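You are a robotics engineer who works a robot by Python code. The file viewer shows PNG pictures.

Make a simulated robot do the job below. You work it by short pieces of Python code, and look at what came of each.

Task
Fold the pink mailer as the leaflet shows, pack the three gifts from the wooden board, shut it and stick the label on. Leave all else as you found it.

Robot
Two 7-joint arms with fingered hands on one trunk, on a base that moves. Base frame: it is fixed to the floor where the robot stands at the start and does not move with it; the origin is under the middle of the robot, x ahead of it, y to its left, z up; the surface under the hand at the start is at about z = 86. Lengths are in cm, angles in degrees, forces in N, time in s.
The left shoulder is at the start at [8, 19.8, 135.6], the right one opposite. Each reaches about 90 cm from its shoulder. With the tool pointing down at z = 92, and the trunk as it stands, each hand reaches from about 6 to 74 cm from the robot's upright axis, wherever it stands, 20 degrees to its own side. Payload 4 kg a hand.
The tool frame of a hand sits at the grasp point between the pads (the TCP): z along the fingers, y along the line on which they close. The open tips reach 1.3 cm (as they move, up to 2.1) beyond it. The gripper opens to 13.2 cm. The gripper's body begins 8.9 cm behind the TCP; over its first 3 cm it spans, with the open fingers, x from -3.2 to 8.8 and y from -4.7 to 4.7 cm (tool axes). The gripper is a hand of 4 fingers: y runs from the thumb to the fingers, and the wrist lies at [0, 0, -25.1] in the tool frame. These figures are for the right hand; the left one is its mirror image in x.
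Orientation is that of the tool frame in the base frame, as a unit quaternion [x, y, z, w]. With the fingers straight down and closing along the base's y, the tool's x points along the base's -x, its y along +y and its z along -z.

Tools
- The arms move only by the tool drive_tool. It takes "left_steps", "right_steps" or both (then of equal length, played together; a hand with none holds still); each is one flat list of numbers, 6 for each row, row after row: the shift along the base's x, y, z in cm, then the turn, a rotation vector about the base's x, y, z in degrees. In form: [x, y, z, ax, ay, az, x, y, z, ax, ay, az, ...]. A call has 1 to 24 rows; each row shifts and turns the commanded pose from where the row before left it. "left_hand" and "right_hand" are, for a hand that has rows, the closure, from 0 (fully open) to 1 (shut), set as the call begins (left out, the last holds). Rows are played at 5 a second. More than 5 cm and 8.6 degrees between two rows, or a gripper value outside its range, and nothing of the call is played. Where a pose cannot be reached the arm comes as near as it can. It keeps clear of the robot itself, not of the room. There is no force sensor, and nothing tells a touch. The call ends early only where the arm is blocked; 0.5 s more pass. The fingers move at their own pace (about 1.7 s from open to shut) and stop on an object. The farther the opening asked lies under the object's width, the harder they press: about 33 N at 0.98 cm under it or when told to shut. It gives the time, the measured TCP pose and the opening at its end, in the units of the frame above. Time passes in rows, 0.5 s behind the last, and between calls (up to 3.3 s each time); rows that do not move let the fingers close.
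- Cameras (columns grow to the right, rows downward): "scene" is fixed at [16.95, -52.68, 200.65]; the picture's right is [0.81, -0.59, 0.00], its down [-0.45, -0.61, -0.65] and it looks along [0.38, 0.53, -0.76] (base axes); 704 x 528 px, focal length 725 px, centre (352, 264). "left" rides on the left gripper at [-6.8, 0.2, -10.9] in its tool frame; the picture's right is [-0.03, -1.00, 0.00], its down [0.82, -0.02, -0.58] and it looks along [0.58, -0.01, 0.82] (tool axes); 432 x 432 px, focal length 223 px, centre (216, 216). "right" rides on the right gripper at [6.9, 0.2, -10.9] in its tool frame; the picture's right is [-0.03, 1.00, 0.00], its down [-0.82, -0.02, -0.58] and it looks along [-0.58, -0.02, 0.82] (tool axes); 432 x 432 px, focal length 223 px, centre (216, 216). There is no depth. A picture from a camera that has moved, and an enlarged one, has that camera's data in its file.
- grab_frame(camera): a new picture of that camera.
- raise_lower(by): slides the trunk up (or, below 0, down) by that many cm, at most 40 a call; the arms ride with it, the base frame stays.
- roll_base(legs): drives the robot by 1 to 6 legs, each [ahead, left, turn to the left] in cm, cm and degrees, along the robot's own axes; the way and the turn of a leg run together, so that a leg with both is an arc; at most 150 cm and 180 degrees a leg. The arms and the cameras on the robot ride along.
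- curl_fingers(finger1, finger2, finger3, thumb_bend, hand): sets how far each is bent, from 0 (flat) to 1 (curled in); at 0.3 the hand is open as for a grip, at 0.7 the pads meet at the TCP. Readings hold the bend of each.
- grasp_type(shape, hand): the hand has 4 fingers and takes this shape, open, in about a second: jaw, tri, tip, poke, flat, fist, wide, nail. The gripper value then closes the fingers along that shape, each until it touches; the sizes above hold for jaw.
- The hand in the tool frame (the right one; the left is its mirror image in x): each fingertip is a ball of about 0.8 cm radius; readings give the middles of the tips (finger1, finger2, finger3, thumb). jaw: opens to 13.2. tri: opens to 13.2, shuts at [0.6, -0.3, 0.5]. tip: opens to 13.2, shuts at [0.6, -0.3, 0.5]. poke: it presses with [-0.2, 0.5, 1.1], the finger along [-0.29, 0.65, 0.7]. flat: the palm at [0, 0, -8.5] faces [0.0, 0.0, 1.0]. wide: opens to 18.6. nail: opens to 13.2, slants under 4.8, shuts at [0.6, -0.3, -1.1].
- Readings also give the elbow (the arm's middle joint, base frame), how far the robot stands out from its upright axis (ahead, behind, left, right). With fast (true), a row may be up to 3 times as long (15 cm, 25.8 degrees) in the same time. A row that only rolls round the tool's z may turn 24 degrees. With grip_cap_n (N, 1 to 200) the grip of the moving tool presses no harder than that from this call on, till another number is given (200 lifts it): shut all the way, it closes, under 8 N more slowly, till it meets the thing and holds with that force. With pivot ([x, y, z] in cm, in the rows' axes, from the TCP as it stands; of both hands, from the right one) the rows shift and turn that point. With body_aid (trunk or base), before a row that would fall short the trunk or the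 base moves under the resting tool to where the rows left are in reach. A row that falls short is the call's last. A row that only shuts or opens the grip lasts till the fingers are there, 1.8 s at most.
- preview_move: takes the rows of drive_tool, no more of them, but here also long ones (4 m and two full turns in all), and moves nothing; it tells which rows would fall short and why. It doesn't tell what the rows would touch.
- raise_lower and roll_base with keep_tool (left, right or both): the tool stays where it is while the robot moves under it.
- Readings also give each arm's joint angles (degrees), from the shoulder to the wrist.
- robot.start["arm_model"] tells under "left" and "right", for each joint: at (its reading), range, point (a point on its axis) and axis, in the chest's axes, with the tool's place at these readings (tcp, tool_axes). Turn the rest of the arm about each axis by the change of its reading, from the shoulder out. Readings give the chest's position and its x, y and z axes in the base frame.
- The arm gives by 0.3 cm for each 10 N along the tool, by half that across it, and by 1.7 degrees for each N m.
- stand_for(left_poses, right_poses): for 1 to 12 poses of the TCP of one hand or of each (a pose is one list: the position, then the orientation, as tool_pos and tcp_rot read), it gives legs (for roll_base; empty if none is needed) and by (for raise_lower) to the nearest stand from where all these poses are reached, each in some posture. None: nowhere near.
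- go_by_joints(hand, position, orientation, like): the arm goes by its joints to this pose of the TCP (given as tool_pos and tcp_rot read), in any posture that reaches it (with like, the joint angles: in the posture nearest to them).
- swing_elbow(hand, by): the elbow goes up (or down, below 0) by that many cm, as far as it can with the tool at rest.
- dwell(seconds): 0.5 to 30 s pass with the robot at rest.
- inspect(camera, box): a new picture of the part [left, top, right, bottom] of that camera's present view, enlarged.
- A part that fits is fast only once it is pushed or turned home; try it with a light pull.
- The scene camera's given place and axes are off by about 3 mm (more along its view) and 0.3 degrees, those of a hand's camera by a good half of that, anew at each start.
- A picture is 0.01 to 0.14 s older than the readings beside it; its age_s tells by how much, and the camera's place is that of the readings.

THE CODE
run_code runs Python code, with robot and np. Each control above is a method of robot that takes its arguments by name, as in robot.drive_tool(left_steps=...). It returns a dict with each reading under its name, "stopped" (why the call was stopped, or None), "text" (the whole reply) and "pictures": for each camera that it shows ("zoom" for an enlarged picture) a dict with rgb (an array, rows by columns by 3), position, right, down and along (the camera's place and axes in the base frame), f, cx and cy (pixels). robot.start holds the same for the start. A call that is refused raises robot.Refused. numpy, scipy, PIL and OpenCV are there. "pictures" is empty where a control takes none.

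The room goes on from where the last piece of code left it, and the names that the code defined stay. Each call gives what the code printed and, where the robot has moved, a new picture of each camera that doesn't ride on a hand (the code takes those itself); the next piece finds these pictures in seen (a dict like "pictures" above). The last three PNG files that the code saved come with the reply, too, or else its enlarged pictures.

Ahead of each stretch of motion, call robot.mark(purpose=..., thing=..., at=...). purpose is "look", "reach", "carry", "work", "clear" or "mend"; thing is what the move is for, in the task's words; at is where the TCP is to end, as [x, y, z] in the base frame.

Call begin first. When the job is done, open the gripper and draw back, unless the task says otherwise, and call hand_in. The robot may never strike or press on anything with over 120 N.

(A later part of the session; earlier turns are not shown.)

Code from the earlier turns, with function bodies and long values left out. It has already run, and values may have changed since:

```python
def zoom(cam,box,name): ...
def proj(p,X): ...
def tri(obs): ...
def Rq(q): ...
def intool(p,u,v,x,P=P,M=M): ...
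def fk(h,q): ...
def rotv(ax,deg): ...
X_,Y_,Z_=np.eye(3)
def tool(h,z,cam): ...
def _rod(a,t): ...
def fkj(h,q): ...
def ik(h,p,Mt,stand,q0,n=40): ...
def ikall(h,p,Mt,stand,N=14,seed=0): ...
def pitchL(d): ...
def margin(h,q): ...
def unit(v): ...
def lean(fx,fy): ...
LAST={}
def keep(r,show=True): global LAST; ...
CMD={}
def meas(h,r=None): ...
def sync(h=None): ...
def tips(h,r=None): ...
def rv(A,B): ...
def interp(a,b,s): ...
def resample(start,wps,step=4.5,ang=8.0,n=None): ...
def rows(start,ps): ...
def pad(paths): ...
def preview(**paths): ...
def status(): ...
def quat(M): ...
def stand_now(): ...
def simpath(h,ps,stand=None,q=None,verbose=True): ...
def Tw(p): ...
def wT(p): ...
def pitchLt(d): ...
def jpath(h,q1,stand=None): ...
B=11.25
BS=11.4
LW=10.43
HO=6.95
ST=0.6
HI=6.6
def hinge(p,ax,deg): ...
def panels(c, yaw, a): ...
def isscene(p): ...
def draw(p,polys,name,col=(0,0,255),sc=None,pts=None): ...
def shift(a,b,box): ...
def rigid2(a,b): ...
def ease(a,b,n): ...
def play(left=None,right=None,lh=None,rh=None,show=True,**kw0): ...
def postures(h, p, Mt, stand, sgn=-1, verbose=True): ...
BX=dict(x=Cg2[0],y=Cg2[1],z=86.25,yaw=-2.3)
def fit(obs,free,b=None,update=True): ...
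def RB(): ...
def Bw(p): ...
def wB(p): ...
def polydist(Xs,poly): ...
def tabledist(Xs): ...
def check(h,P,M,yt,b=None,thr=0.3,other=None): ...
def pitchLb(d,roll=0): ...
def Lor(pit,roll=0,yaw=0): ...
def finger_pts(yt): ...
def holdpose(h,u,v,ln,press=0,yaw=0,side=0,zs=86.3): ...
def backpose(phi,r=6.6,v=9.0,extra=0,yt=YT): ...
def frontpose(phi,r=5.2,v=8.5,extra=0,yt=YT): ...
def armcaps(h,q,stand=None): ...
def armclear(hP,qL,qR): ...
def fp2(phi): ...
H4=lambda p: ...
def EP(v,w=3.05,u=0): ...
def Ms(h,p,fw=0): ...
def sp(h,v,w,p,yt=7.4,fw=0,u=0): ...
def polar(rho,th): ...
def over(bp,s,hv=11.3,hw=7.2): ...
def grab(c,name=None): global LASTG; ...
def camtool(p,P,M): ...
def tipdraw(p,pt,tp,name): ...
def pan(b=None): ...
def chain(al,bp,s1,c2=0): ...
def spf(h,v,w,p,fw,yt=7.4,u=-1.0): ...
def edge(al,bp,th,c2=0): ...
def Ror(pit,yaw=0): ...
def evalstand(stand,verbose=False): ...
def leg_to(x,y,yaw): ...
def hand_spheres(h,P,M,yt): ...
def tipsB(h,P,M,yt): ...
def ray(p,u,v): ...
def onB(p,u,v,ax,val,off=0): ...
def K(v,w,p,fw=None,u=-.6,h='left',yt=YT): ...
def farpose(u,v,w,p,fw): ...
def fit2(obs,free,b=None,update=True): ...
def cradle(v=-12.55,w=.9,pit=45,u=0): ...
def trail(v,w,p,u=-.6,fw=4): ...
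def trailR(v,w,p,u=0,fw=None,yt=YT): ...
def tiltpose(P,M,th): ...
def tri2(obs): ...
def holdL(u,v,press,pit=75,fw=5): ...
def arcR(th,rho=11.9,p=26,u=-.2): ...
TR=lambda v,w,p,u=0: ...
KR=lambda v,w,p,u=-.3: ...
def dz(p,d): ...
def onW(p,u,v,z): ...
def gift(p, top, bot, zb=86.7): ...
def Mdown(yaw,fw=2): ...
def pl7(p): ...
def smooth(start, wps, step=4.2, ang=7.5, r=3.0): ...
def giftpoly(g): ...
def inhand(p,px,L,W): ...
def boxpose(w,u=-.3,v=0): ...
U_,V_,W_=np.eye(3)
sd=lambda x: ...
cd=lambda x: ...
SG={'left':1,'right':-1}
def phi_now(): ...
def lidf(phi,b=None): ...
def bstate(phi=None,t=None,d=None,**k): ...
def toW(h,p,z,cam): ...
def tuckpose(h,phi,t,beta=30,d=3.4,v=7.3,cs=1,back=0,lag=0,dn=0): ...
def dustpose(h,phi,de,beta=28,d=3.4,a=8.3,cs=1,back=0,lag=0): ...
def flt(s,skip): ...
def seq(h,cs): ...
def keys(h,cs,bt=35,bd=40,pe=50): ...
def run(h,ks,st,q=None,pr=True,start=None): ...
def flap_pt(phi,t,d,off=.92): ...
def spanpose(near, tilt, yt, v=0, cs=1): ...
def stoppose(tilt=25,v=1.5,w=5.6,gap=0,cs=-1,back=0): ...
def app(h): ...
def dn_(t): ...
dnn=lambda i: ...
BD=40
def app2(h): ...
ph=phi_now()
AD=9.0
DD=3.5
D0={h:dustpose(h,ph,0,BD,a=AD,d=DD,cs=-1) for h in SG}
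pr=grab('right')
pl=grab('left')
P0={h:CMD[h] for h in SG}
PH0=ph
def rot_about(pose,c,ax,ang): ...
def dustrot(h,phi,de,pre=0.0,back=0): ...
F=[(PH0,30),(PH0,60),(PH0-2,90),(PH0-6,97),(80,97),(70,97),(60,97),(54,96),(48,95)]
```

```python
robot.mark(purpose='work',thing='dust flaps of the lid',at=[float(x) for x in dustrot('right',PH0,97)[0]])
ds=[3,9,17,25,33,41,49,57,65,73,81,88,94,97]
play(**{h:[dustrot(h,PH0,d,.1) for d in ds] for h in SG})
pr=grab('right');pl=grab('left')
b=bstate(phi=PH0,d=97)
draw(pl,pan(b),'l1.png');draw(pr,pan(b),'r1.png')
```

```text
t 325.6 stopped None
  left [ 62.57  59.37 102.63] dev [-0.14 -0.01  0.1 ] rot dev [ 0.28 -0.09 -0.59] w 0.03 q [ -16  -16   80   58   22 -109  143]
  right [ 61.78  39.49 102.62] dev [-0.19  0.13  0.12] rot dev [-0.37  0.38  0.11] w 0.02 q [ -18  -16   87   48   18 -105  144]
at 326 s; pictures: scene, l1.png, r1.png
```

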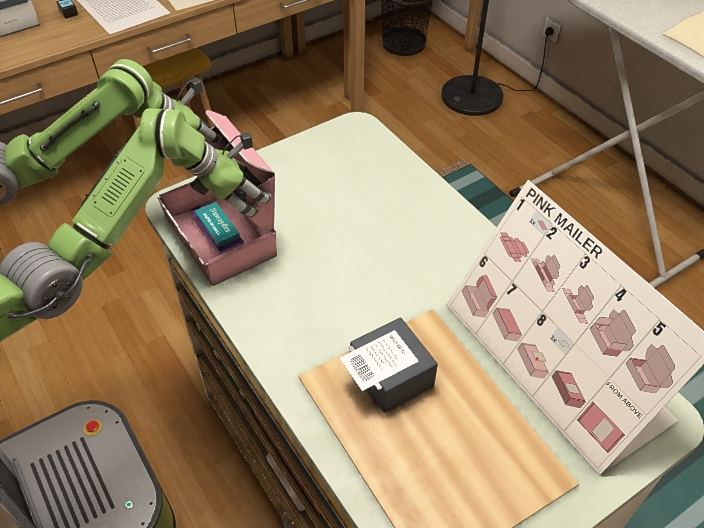

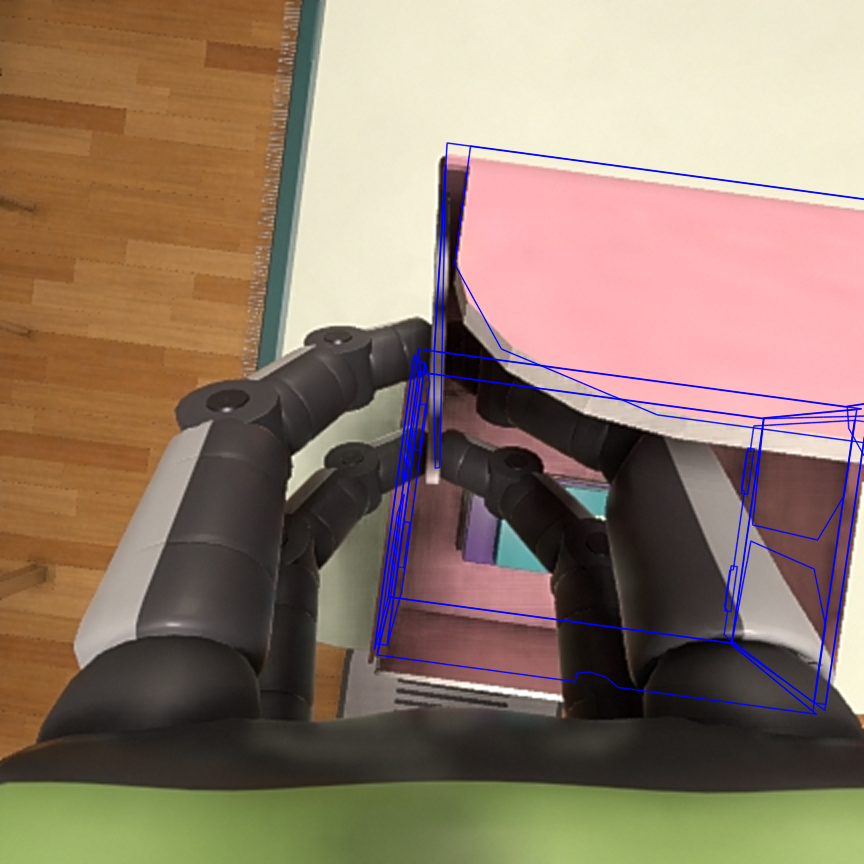

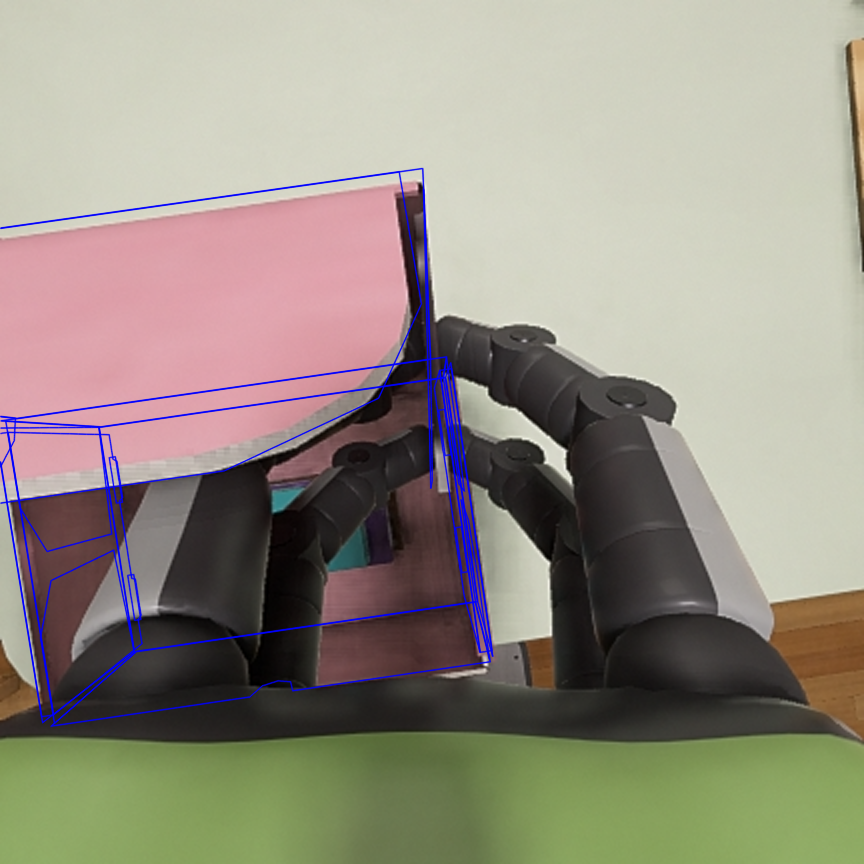

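```python
zs=zoom('scene',[140,90,320,300],'z0.png')
BX.update(dL=95,dR=95)
obs=[(pl,'lid',2,443,157,2),(pl,'lid',(1,2),860,210,2),(pl,'f',(6,7),450,683,2),(pl,'base',(0,3),450,618,2),(pl,'dL',5,432,474,2),
     (pr,'lid',1,421,183,2),(pr,'lid',(1,2),10,238,2),(pr,'f',(1,2),450,675,2),(pr,'base',(0,3),400,622,2),(pr,'dR',5,444,487,2),(pr,'f',1,488,670,2),(pl,'f',7,376,671,2)]
b=fit2(obs,['x','y','yaw','lid','dL','dR'],update=False)
draw(pl,pan(b),'l1.png');draw(pr,pan(b),'r1.png');draw(zs,pan(b),'z1.png')
```

```text
{'x': 56.73, 'y': 49.66, 'yaw': -2.45, 'lid': -4.6, 'dL': 95.79, 'dR': 94.09} res mm [-0.6 -0.1  0.1 -3.3 -1.5 -0.   3.5 -0.4 -3.9 -0.9  3.3  0.4  0.1  4.4  3.6  2.1  0.3 -1.1]
at 326 s; pictures: l1.png, r1.png, z1.png
```

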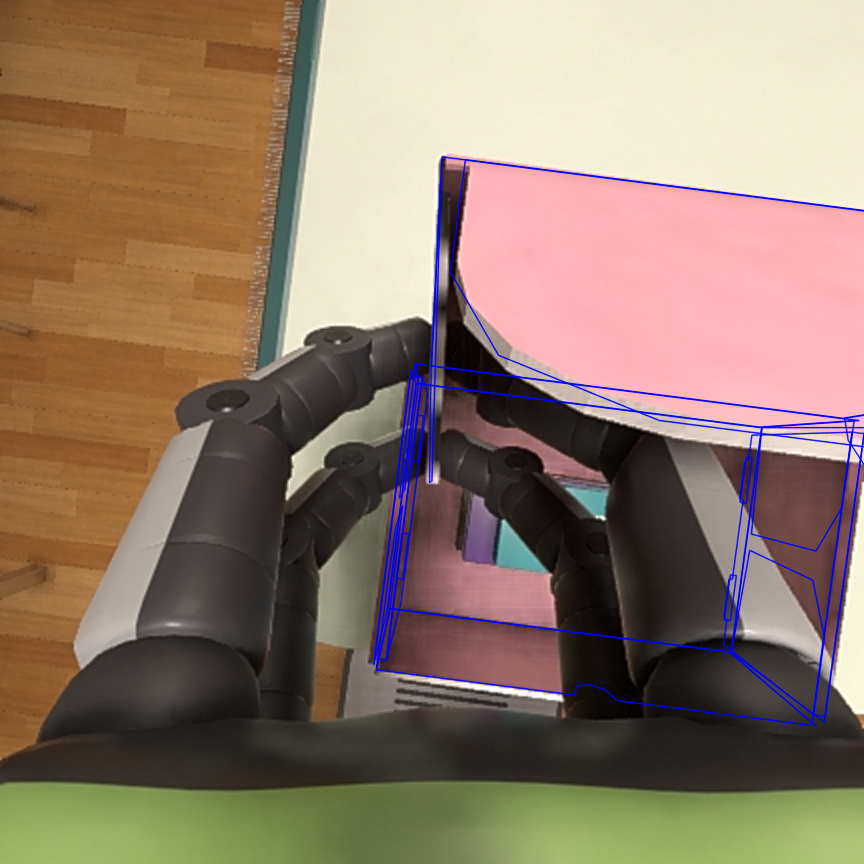

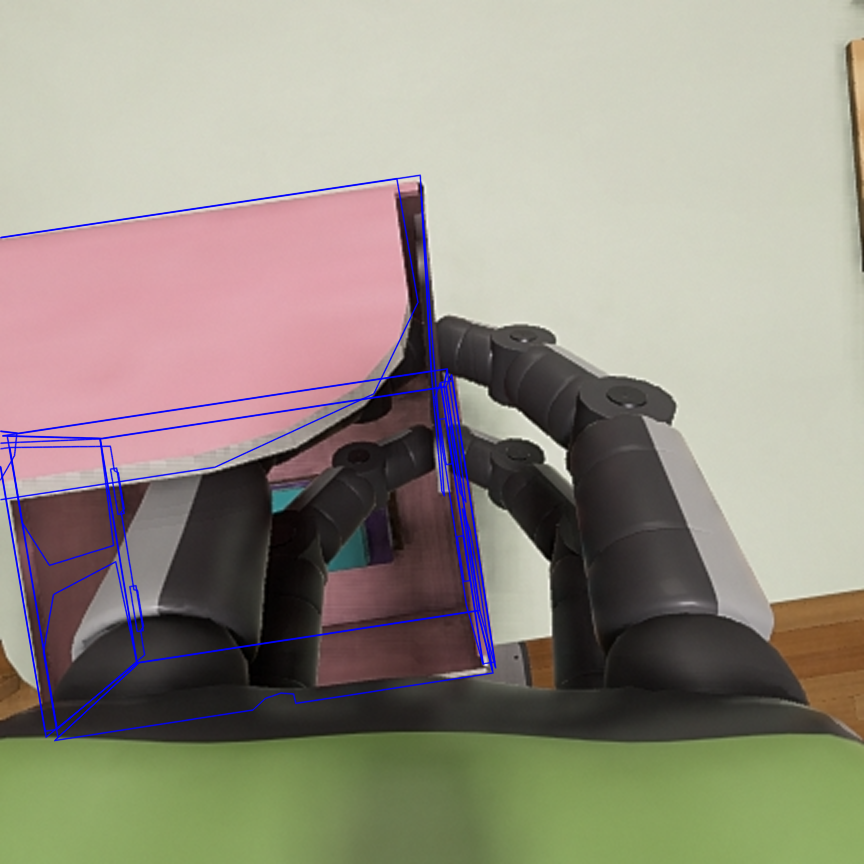

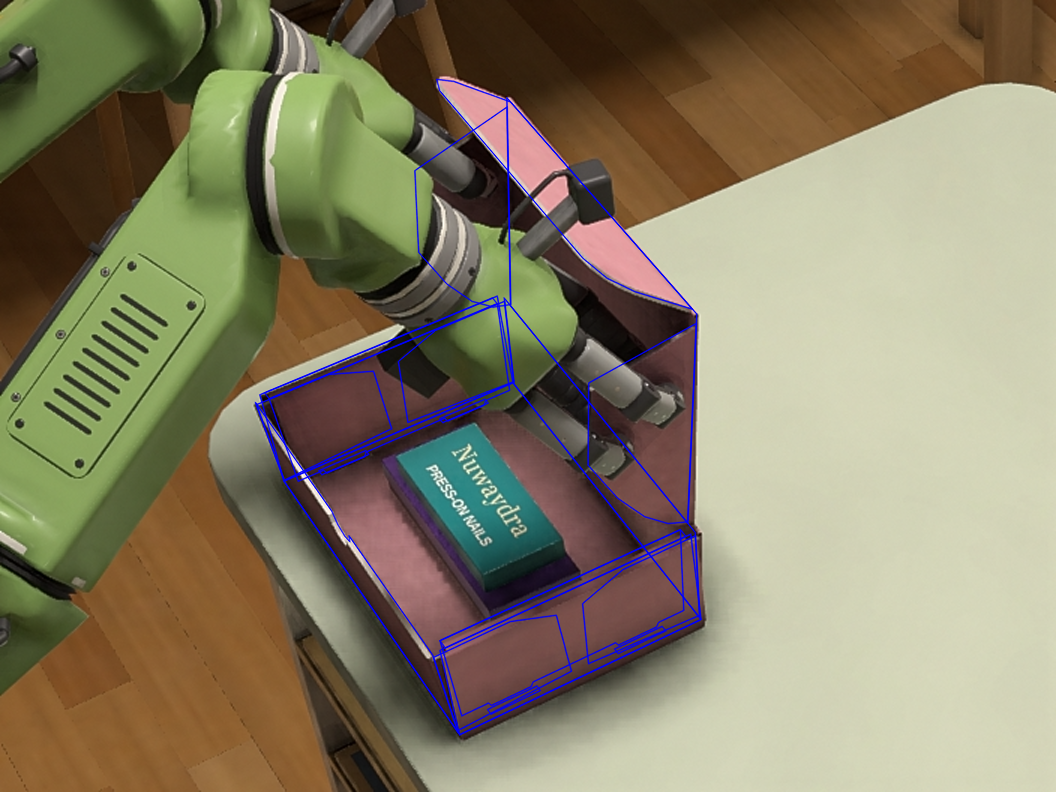

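```python
BX.update(b);BX['yaw']=-2.6;BX['x']=56.78
P0={h:CMD[h] for h in SG};PH0=phi_now();DE0=97;print(PH0)
def dustrot(h,phi,de,pre=0.0,back=0,du=0):
    s=SG[h];H,ea,en=lidf(PH0)
    p=rot_about(P0[h],Bw(H+s*LW*V_),RB()@np.cross(s*V_,en),de-DE0)
    p=rot_about(p,Bw(H),RB()@V_,-(PH0-phi))
    return p[0]-pre*(RB()@lidf(phi)[1])-back*p[1][:,2]+du*RB()[:,0],p[1]
robot.mark(purpose='work',thing='lid, dust flaps into the box',at=[float(x) for x in dustrot('right',48,97)[0]])
F=[(95.5,98.5),(91,99),(86,99),(81,99),(76,99),(72,99),(70,99)]
play(**{h:[dustrot(h,p,d,.1) for p,d in F] for h in SG})
pr=grab('right');pl=grab('left');zs=zoom('scene',[140,90,320,300],'z0.png')
b=bstate(phi=70,d=96)
draw(pl,pan(b),'l1.png');draw(pr,pan(b),'r1.png');draw(zs,pan(b),'z1.png')
```

```text
97.52536947617908
t 328.2 stopped None
  left [ 58.48  59.62 100.2 ] dev [-0.13  0.18 -0.09] rot dev [ 0.47  0.08 -0.36] w 0.03 q [-23 -40  65  88 -12 -68 145]
  right [ 57.59  39.81 100.48] dev [-0.29  0.15  0.13] rot dev [-0.34  0.68  0.17] w 0.05 q [-26 -44  75  79 -16 -67 149]
at 328 s; pictures: scene, l1.png, r1.png, z1.png
```

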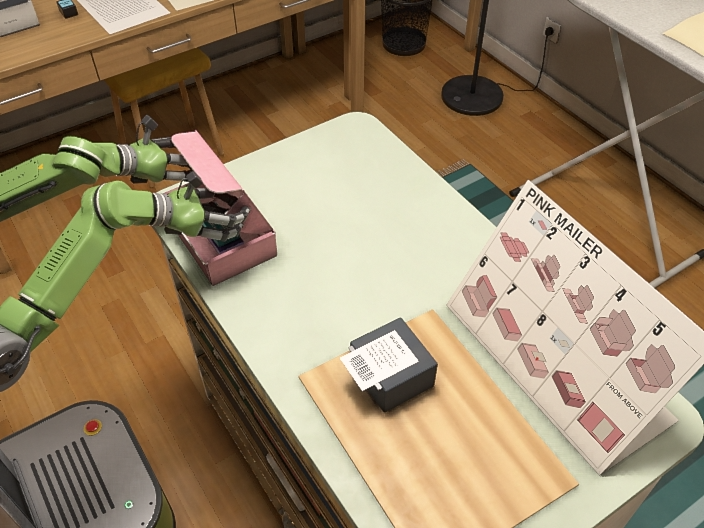

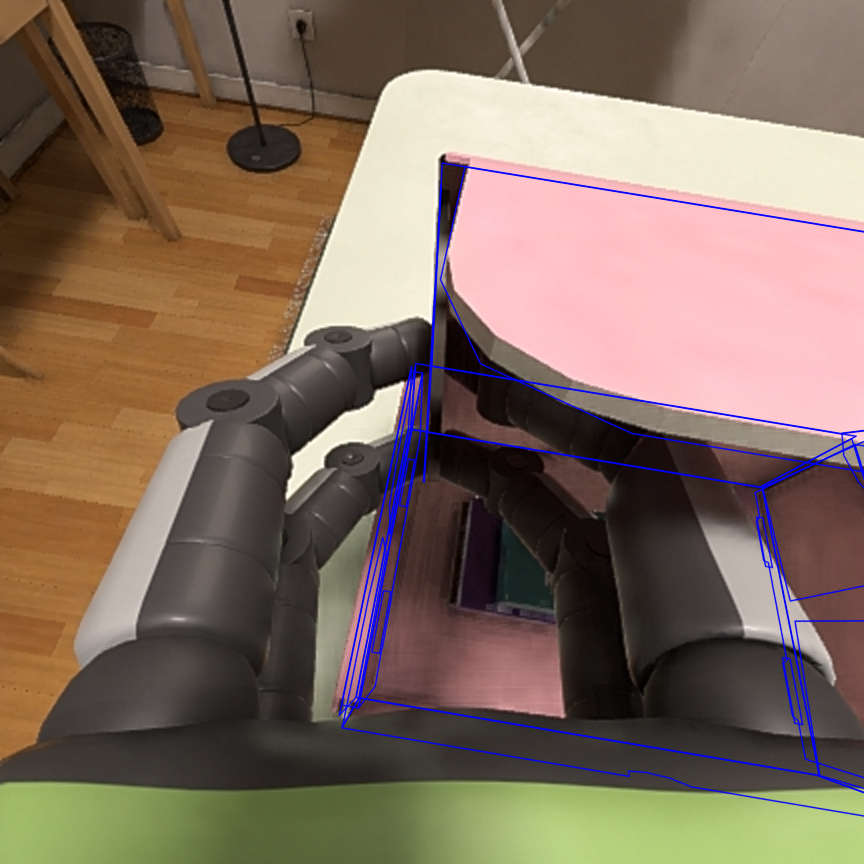

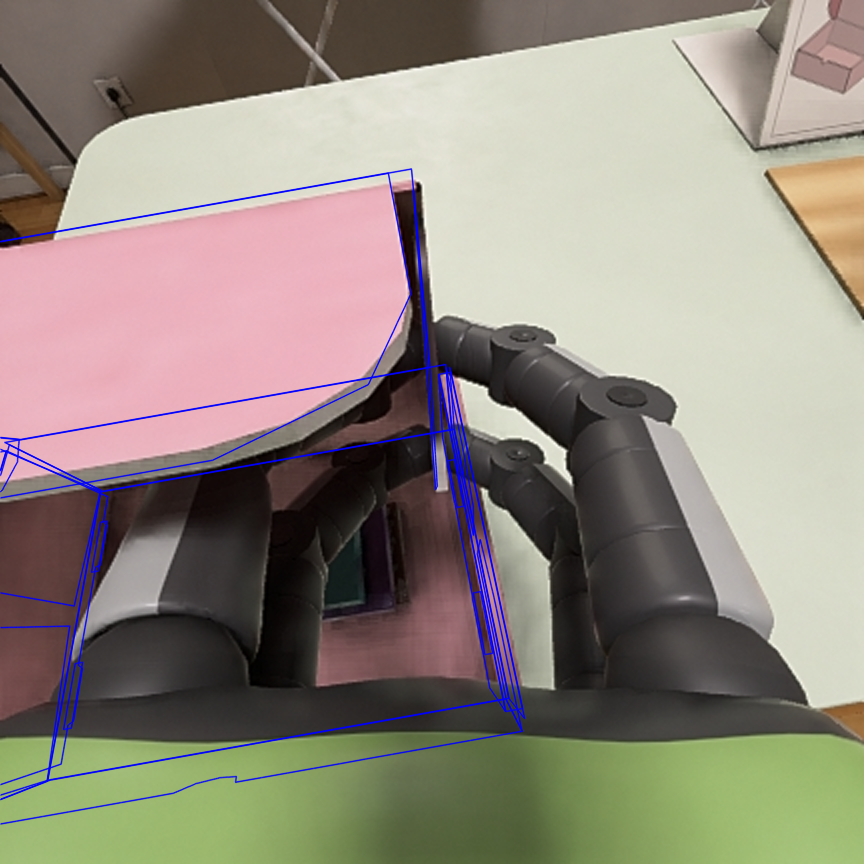

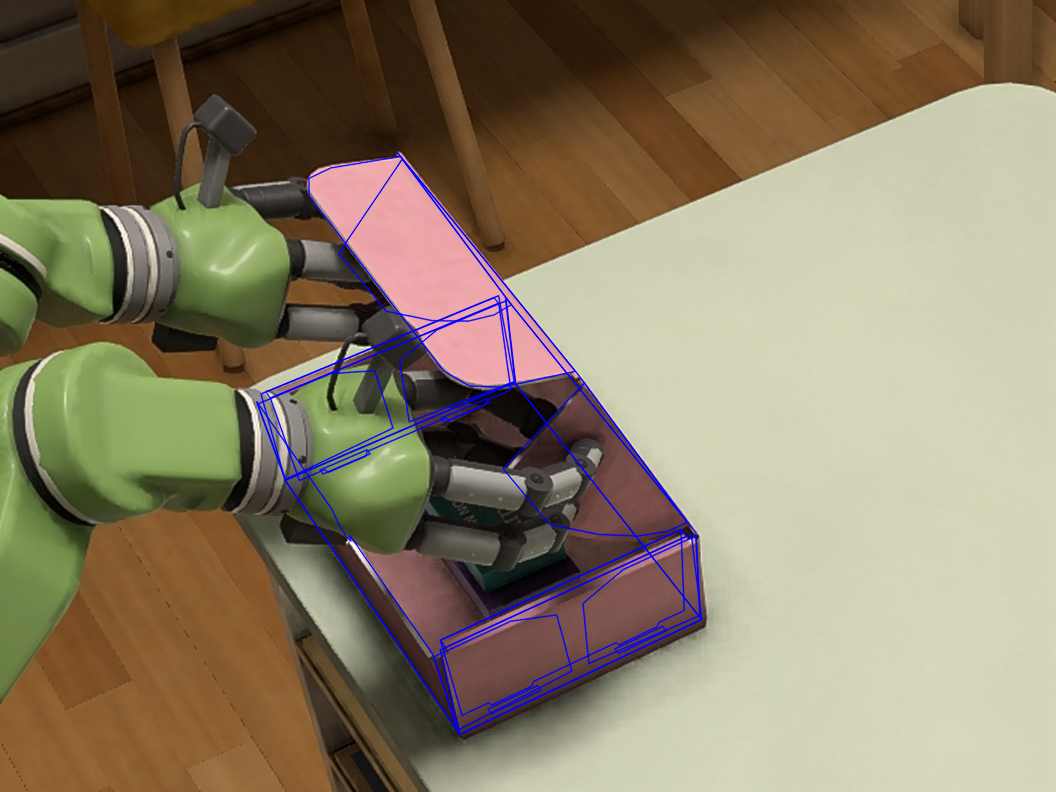

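```python
for p_ in (50,48,46):
    for h in SG: print(p_,h,flt(check(h,*dustrot(h,p_,95,.1),1.6,b=bstate(phi=p_,d=92),thr=1.3),['tip/d','shaft/d']))
F=[(68,99),(63,99),(58,99),(53.5,98),(50,96.5),(48,94)]
play(**{h:[dustrot(h,p,d,.1) for p,d in F] for h in SG})
pr=grab('right');pl=grab('left');zs=zoom('scene',[140,90,320,300],'z0.png')
b=bstate(phi=48,d=92)
draw(pl,pan(b),'l1.png');draw(pr,pan(b),'r1.png');draw(zs,pan(b),'z1.png')
```

```text
50 left fc-_shaft/lid 1.2, fc-_tip/lid 0.9
50 right fc-_shaft/lid 1.0, fc-_tip/lid 0.7
48 left fc-_shaft/lid 1.2, fc-_tip/lid 0.9
48 right fc-_shaft/lid 1.0, fc-_tip/lid 0.7
46 left fc-_shaft/lid 1.2, fc-_tip/lid 0.9, fo+_shaft/oL 1.2, fo+_tip/oL 1.0, fo+_shaft/sL 1.2, fo+_tip/sL 1.0, fo+_tip/iL 1.2
46 right fc-_shaft/lid 1.0, fc-_tip/lid 0.7, fo+_shaft/oR 1.3, fo+_tip/oR 1.2, fo+_shaft/sR 1.3, fo+_tip/sR 1.2
t 329.9 stopped None
  left [56.15 59.99 97.34] dev [-0.18  0.14  0.01] rot dev [ 0.4   0.28 -0.09] w 0.03 q [-25 -40  40  95 -59 -34 169]
  right [55.28 39.61 97.64] dev [-0.26  0.14  0.19] rot dev [-0.02  0.35 -0.51] w 0.05 q [-28 -41  44  92 -60 -38 173]
at 330 s; pictures: scene, l1.png, r1.png, z1.png
```

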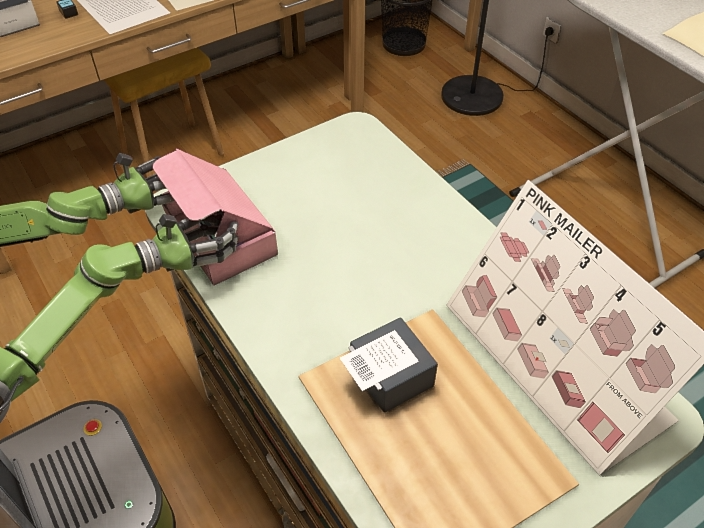

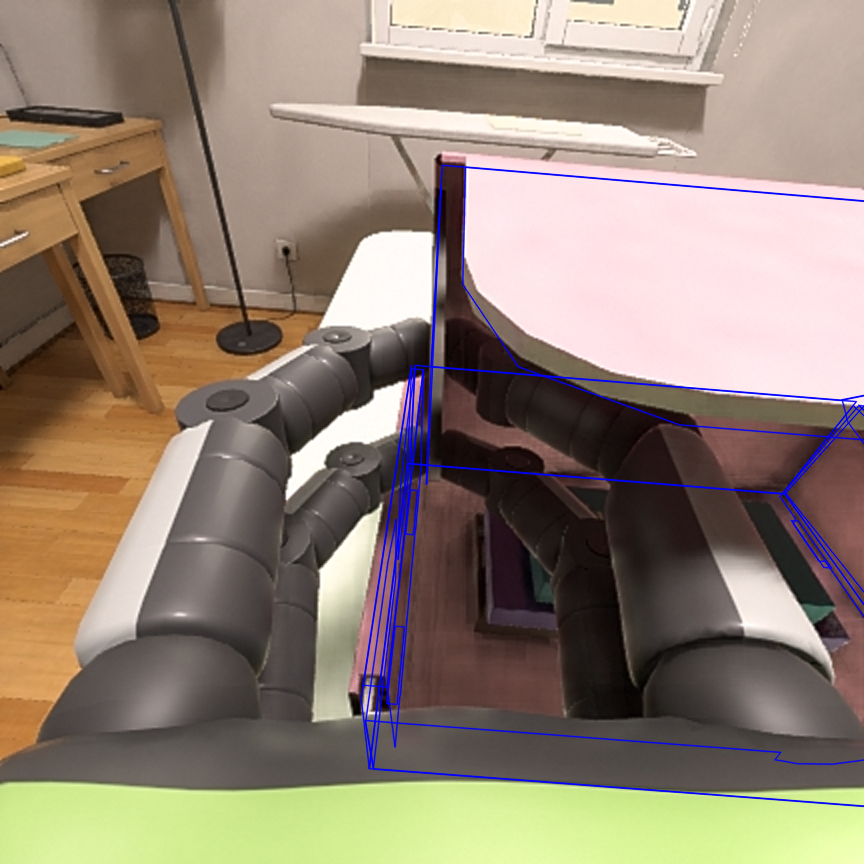

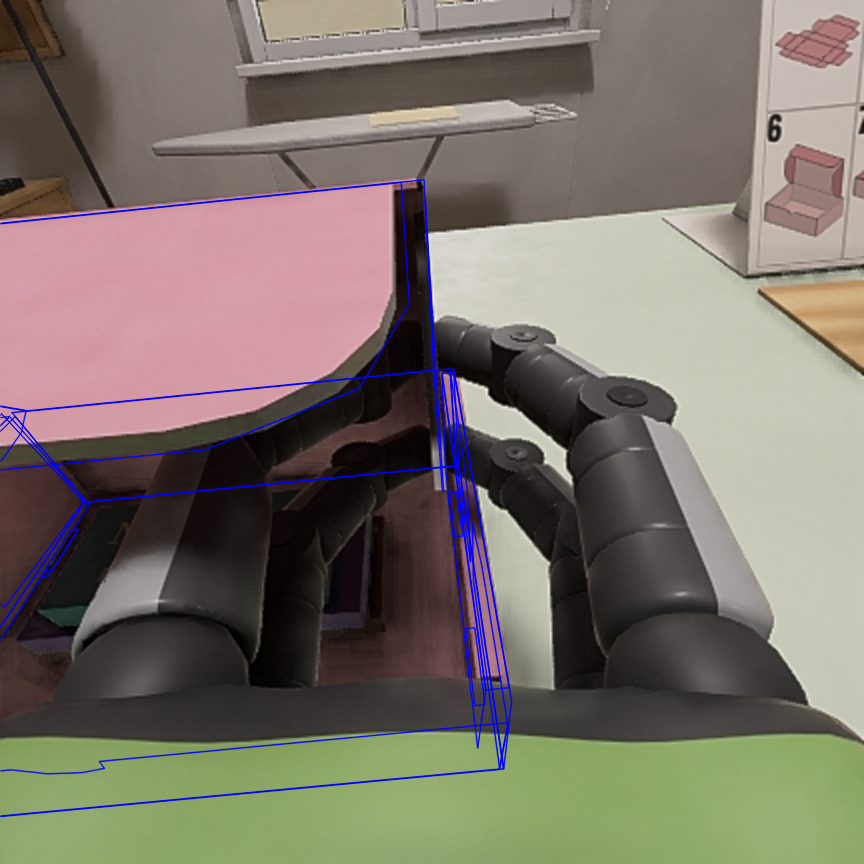

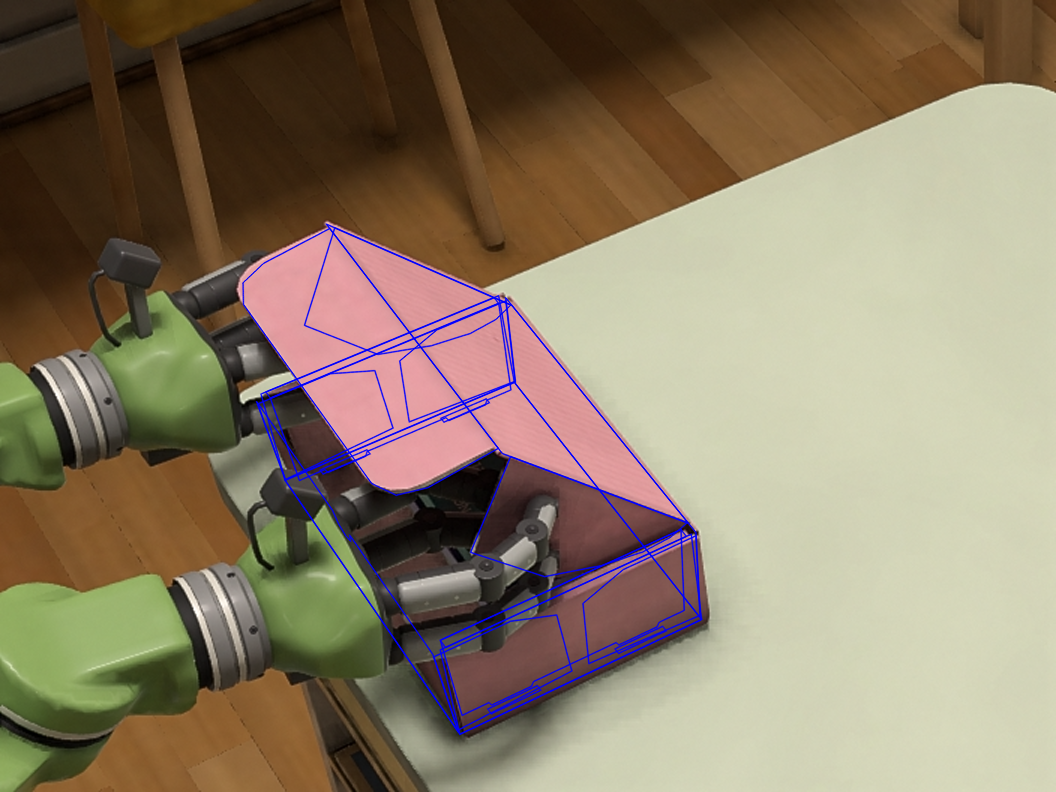

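```python
BX.update(bstate(phi=48,d=90));BX['x']=56.85
YT=4.4;VR=2.5
def span(phi,t,d,gap=0.0,tmin=-9,lift=0.0,v=None):
    near=flap_pt(phi,t,d);H,ea,en=lidf(phi)
    f=lambda tl:-(near+2*YT*np.array([cd(tl),0,sd(tl)])-H)@en-.92-gap
    from scipy.optimize import brentq
    tl=max(tmin,brentq(f,-60,40))
    return spanpose(near+lift*W_,tl,YT,v=VR if v is None else v),tl,f(tl)
for a in [(48,56,4.8),(47,75,4.6),(46,92,4.3),(44,108,4.0),(36,108,3.8),(28,108,3.5),(22,106,3.2),(19,104,3.0)]:
    p,tl,g=span(*a);print(a,np.round(wB(p[0]),1),'tilt %.1f gap %.1f'%(tl,g),check('right',*p,YT,b=bstate(phi=a[0],t=a[1]),thr=.5))
S0=span(48,56,4.8,tmin=-3,lift=.15)[0]
c=CMD['right'];r1=(c[0]-8.0*c[1][:,2],c[1])
w=[r1,(Bw([-12.5,-8,18.5]),interp(c,S0,.35)[1]),(Bw([-7,-2,22]),interp(c,S0,.75)[1]),dz(S0,2.5),S0]
PR=smooth(c,w,r=2.5)
print(len(PR))
for i,(P,M) in enumerate(PR):
    o=check('right',P,M,YT if i>8 else 2.2,thr=.9,other=('left',*CMD['left'],.7))
    if o:print(i,np.round(wB(P),1),o)
preview(right=PR)
```

```text
(48, 56, 4.8) [-2.3  2.5 17.5] tilt -9.0 gap 1.2 fc-_tip/t 0.0, fo-_tip/t 0.0
(47, 75, 4.6) [-2.1  2.5 15.7] tilt -9.0 gap 0.3 fc+_tip/lid 0.3, fo+_tip/lid 0.3, fc-_tip/t 0.0, fo-_tip/t 0.0
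(46, 92, 4.3) [-1.4  2.5 14.4] tilt -9.0 gap 0.0 fc+_tip/lid 0.1, fo+_tip/lid 0.1, fc-_tip/t 0.0, fo-_tip/t 0.0
(44, 108, 4.0) [-0.7  2.5 13.3] tilt -9.0 gap 0.0 fc+_tip/lid 0.1, fo+_tip/lid 0.1, fc-_tip/t 0.0, fo-_tip/t 0.0
(36, 108, 3.8) [-1.4  2.5 12.1] tilt -2.8 gap 0.0 fc+_tip/lid 0.0, fo+_tip/lid 0.0, fc-_tip/t 0.0, fo-_tip/t 0.0
(28, 108, 3.5) [-2.   2.5 10.9] tilt 3.0 gap 0.0 fc+_tip/lid 0.0, fo+_tip/lid 0.0, fc-_tip/t 0.0, fo-_tip/t 0.0
(22, 106, 3.2) [-2.5  2.5 10.1] tilt 6.9 gap -0.0 fc+_tip/lid 0.0, fo+_tip/lid 0.0, fc-_tip/t 0.0, fo-_tip/t 0.0
(19, 104, 3.0) [-2.7  2.5  9.6] tilt 8.4 gap 0.0 fc+_tip/lid 0.0, fo+_tip/lid 0.0, fc-_tip/t 0.0, fo-_tip/t 0.0
20
3 [-10.   -9.3  14.1] fc-_tip/t 0.8
19 [-2.3  2.5 18.1] fc-_tip/t 0.2, fo-_tip/t 0.2
every row is in reach
right fingertips at the last pose, as now bent (base frame): [[55.3, 54.1, 103.9], [55.3, 50.4, 103.9], [54.1, 50.5, 104.0], [54.1, 54.1, 104.0]]
at 330 s; pictures: scene
```

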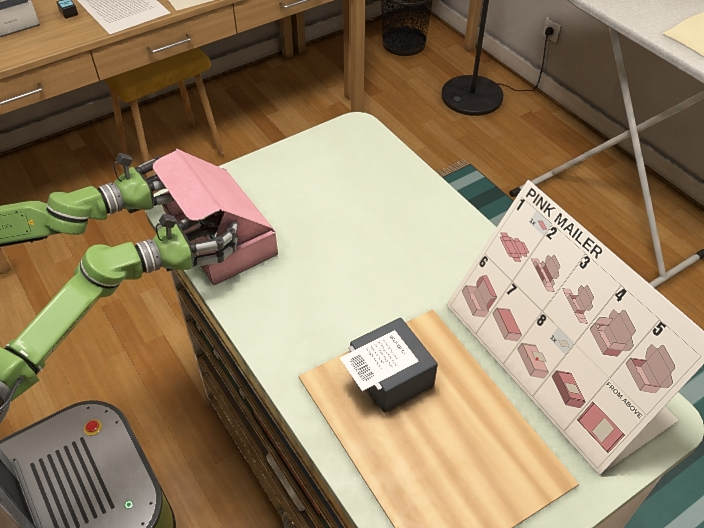

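```python
bad=[(i,flt(check('right',P,M,YT,thr=.5,other=('left',*CMD['left'],.7)),[])) for i,(P,M) in enumerate(PR)]
print([x for x in bad if x[1]])
assert all(i>=18 or not s or min(float(x.split()[-1]) for x in s.split(', '))>0.1 for i,s in bad)
robot.mark(purpose='reach',thing='front tuck flap of the lid',at=[float(x) for x in S0[0]])
play(right=[CMD['right']]*2+PR,rh=.455)
pr=grab('right');pl=grab('left');zs=zoom('scene',[140,90,320,300],'z0.png')
draw(pl,pan(),'l1.png');draw(pr,pan(),'r1.png');draw(zs,pan(),'z1.png',pts=tips('right'))
```

```text
[(19, 'fc-_tip/t 0.2, fo-_tip/t 0.2')]
t 336.5 stopped None
  left [56.12 60.04 97.35] dev [-0.21  0.19  0.02] rot dev [ 0.32  0.2  -0.  ] w 0.02 q [-25 -41  41  94 -60 -34 170]
  right [ 54.34  52.47 104.39] dev [-0.36  0.21  0.07] rot dev [-0.07 -0.08  0.17] w 7.17 q [ -27   21   75   18   71 -159   97]
Traceback (most recent call last):
  File "code199", line 7, in <module>
    draw(pl,pan(),'l1.png');draw(pr,pan(),'r1.png');draw(zs,pan(),'z1.png',pts=tips('right'))
    ~~~~^^^^^^^^^^^^^^^^^^^
  File "code21", line 32, in draw
    sc=sc or (1.5 if isscene(p) else 2)
                     ~~~~~~~^^^
  File "code21", line 30, in isscene
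    def isscene(p): return np.linalg.norm(np.array(p['position'])-S0['position'])<.01
                                                                  ~~^^^^^^^^^^^^
TypeError: tuple indices must be integers or slices, not str
at 337 s; pictures: scene, z0.png
```

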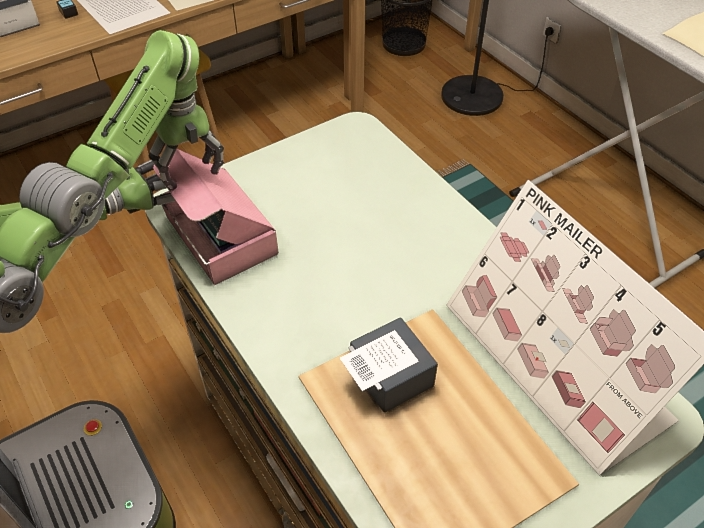

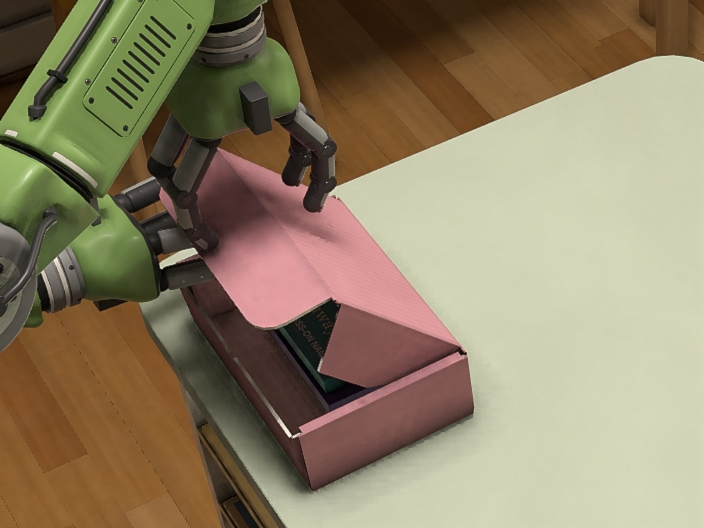

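```python
SP0=S0;S0=grab('scene')
draw(pl,pan(),'l1.png');draw(pr,pan(),'r1.png');draw(zs,pan(),'z1.png',pts=tips('right'))
print(np.round([wB(x) for x in tips('right')],2))
```

```text
[[ 1.61  4.51 17.39]
 [ 1.69  1.01 17.37]
 [-6.93  0.91 17.83]
 [-7.06  4.53 17.9 ]]
at 337 s; pictures: l1.png, r1.png, z1.png
```

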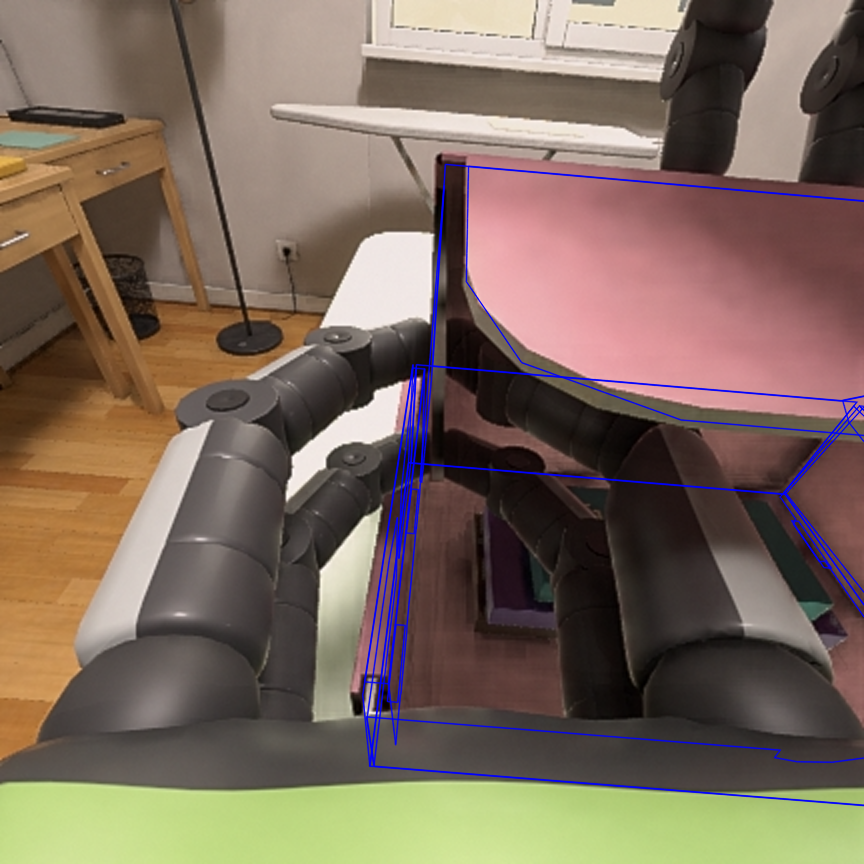

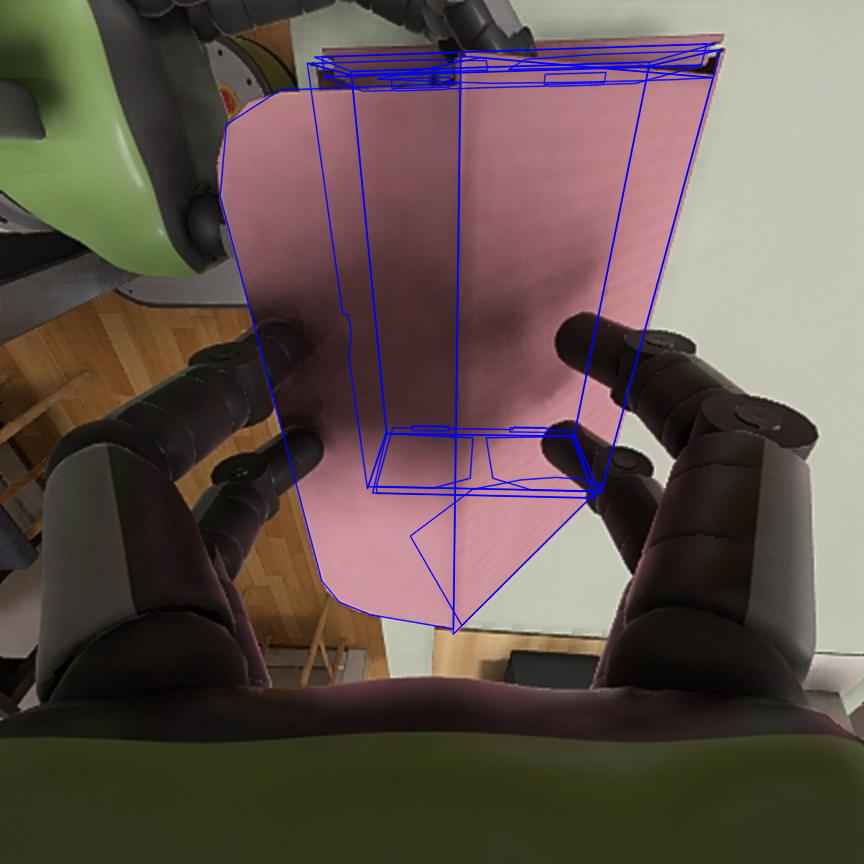

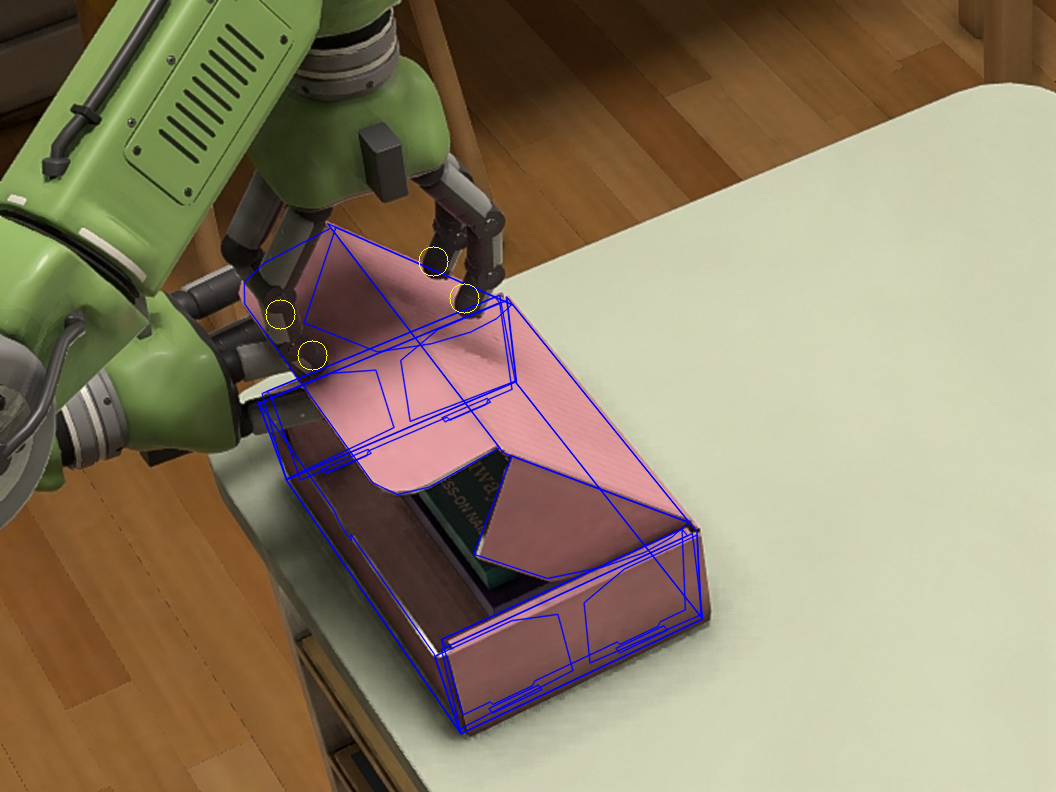

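```python
def stop2(tilt=35,v=0,w=5.8,u=10.72,back=0,yw=2.5):
    z=rotv(Z_,-yw)@np.array([0,-cd(tilt),-sd(tilt)])
    return toW('left',np.array([u,v,w])-z*(.4+back),z,U_)
ST=stop2();print(wB(ST[0]),ST[1][:,2],check('left',*ST,.6,thr=.8))
c=CMD['left'];r1=(c[0]-8.3*c[1][:,2]+RB()@[0,.3,0],c[1])
PL1=[c]*2+ease(c,r1,4)
w=[(Bw([-7.5,17.5,13.5]),interp(c,ST,.3)[1]),(Bw([5,18,12.5]),interp(c,ST,.8)[1]),(Bw([12.6,11,10]),ST[1]),stop2(u=11.6,back=1.5),ST]
PL2=smooth(r1,w,r=4)
print(len(PL2))
for i,(P,M) in enumerate(PL1+PL2):
    o=check('left',P,M,2.4 if i<10 else .7,thr=1.0,other=('right',*CMD['right'],YT))
    if o:print(i,np.round(wB(P),1),o)
preview(left=[r1]+PL2)
```

```text
Traceback (most recent call last):
  File "code201", line 4, in <module>
    ST=stop2();print(wB(ST[0]),ST[1][:,2],check('left',*ST,.6,thr=.8))
                                          ~~~~~^^^^^^^^^^^^^^^^^^^^^^
  File "code35", line 57, in check
    items={k:polydist(Xs,v)-rs-.08 for k,v in pan(b).items() if not k.startswith('slot')}
                                              ~~~^^^
  File "code79", line 8, in pan
    return panels([b['x'],b['y'],b['z']],b['yaw'],b)
  File "code21", line 21, in panels
    To=T0@hinge([0,s*BS,0],s*X_,g('o'+k));v1=BS+HO;v2=v1+ST;v3=v2+HI
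                                                      ~~^~~
TypeError: unsupported operand type(s) for +: 'float' and 'tuple'
at 337 s; pictures: none, as the robot has not moved
```

```python
STP=ST;print(BS,HO,HI,B);ST=BS-10.85;print(ST)
print(wB(STP[0]),STP[1][:,2],check('left',*STP,.6,thr=.8))
c=CMD['left'];r1=(c[0]-8.3*c[1][:,2]+RB()@[0,.3,0],c[1])
PL1=[c]*2+ease(c,r1,4)
w=[(Bw([-7.5,17.5,13.5]),interp(c,STP,.3)[1]),(Bw([5,18,12.5]),interp(c,STP,.8)[1]),(Bw([12.6,11,10]),STP[1]),stop2(u=11.6,back=1.5),STP]
PL2=smooth(r1,w,r=4)
print(len(PL2))
for i,(P,M) in enumerate(PL1+PL2):
    o=check('left',P,M,2.4 if i<10 else .7,thr=1.0,other=('right',*CMD['right'],YT))
    if o:print(i,np.round(wB(P),1),o)
preview(left=[r1]+PL2)
```

```text
11.4 6.95 6.6 11.25
0.5500000000000007
[10.73  0.33  6.03] [-0.07 -0.82 -0.57] fo+_shaft/b 0.3, fo+_tip/b 0.3, fo-_shaft/b 0.3, fo-_tip/b 0.3, fo+_shaft/lid 0.3, fo-_shaft/lid 0.3, fo-_tip/lid 0.3
18
0 [-1.  10.2 11.1] fc-_tip/lid 0.9
1 [-1.  10.2 11.1] fc-_tip/lid 0.9
22 [11.4  1.4  6.7] fo+_shaft/b 0.9, fo+_tip/b 1.0, fo-_tip/b 1.0, fo+_shaft/lid 1.0, fo-_tip/lid 1.0
23 [10.7  0.3  6. ] fo+_shaft/b 0.3, fo+_tip/b 0.3, fo-_shaft/b 0.3, fo-_tip/b 0.3, fo+_shaft/lid 0.3, fo-_shaft/lid 0.3, fo-_tip/lid 0.3
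left hand would fall short: row 1, 6, 7, 8, 9, 10, 11, 12, 13, 14, 15, 16 (row 1: joint 7 at its end (1 is at the shoulder); short by 1.1 cm and 0.0 degrees; another posture of the arm reaches the last pose; with body_aid the robot looks for a place from which the rows are in reach)
left fingertips at the last pose, as now bent (base frame): [[69.3, 49.5, 91.5], [65.7, 49.7, 91.5], [65.6, 49.1, 92.5], [69.3, 48.9, 92.4]]
at 337 s; pictures: scene
```

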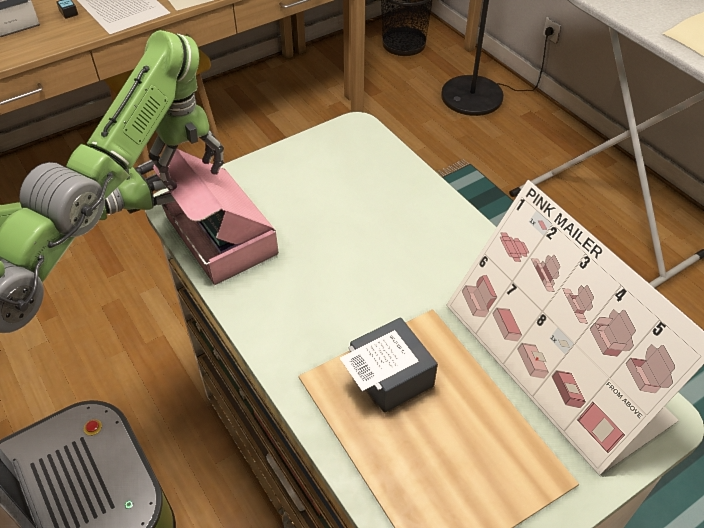

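```python
def rollz(M,a): return M@rotv(Z_,a)
c=CMD['left'];q0=np.array(LAST['left_joint angles'])
for a in (-10,10):
    q,e,_=ik('left',c[0],rollz(c[1],a),stand_now(),q0);print(a,np.round(q),e)
Q=simpath('left',[r1]+PL2);print(np.round(Q[::2]).astype(int))
print(rv(c[1],STP[1]))
```

```text
-10 [-25. -24.  12. 112. -51. -37. 172.] 0.006233191482945009
10 [-25. -37.  36.  97. -58. -35. 159.] 0.0034579949475638462
left max err 0.38 at 0 qmin [ -36  -36  -14   19  -55 -129  103] qmax [ 20  71  43 137  97 -39 172] end [   2   55   -2   30   90 -108  118] elbow minz 99
[[ -36  -23  -14  137  -55  -48  172]
 [ -21  -33    1  136  -23  -39  140]
 [   4  -35   16  134   35  -60  103]
 [  16  -26   28  122   61  -91  110]
 [  19  -15   37  104   77 -111  123]
 [  20   -1   42   79   90 -124  132]
 [  18   16   41   52   97 -129  133]
 [  12   50   16   22   94 -121  121]
 [   6   68  -10   21   89 -109  112]
 [   2   55   -2   30   90 -108  118]]
[-40.2   78.81 -44.82]
at 337 s; pictures: none, as the robot has not moved
```

```python
r1=(c[0]-8.3*c[1][:,2]+RB()@[0,.3,-.1],rollz(c[1],14))
PL1=[c]*2+ease(c,r1,4)
w=[(Bw([-8,17.5,13.5]),interp(r1,STP,.4)[1]),(Bw([4.5,18,12.5]),interp(r1,STP,.85)[1]),(Bw([12.6,11,10]),STP[1]),stop2(u=11.6,back=1.5),STP]
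PL2=smooth(r1,w,r=4)
print(len(PL2))
for i,(P,M) in enumerate(PL1+PL2):
    o=check('left',P,M,2.8 if i<9 else .7,thr=1.0,other=('right',*CMD['right'],YT))
    if o:print(i,np.round(wB(P),1),o)
preview(left=PL1[2:]+PL2)
Q=simpath('left',PL1+PL2);print(np.round(Q[::2]).astype(int))
```

```text
19
0 [-1.  10.2 11.1] fc-_tip/lid 0.9
1 [-1.  10.2 11.1] fc-_tip/lid 0.9
23 [11.4  1.4  6.7] fo+_shaft/b 0.9, fo+_tip/b 1.0, fo-_tip/b 1.0, fo+_shaft/lid 1.0, fo-_tip/lid 1.0
24 [10.7  0.3  6. ] fo+_shaft/b 0.3, fo+_tip/b 0.3, fo-_shaft/b 0.3, fo-_tip/b 0.3, fo+_shaft/lid 0.3, fo-_shaft/lid 0.3, fo-_tip/lid 0.3
every row is in reach
left fingertips at the last pose, as now bent (base frame): [[69.3, 49.5, 91.5], [65.7, 49.7, 91.5], [65.6, 49.1, 92.5], [69.3, 48.9, 92.4]]
left max err 0.13 at 21 qmin [ -37  -43  -13   18  -59 -130   97] qmax [ 20  72  57 130  97 -35 167] end [   2   55    0   28   89 -108  118] elbow minz 99
[[ -25  -35   33   99  -57  -35  167]
 [ -27  -32   21  109  -55  -38  164]
 [ -34  -34   12  120  -58  -45  163]
 [ -33  -36    9  127  -51  -45  155]
 [ -14  -43   20  130   -2  -44  113]
 [   6  -41   31  127   40  -71   97]
 [  16  -32   41  116   63  -99  108]
 [  19  -21   51   94   79 -117  121]
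 [  20   -7   57   67   91 -127  129]
 [  18   14   53   37   97 -130  129]
 [  12   51   17   18   94 -120  119]
 [   6   69  -11   19   89 -108  111]
 [   2   55    0   28   89 -108  118]]
at 337 s; pictures: scene
```

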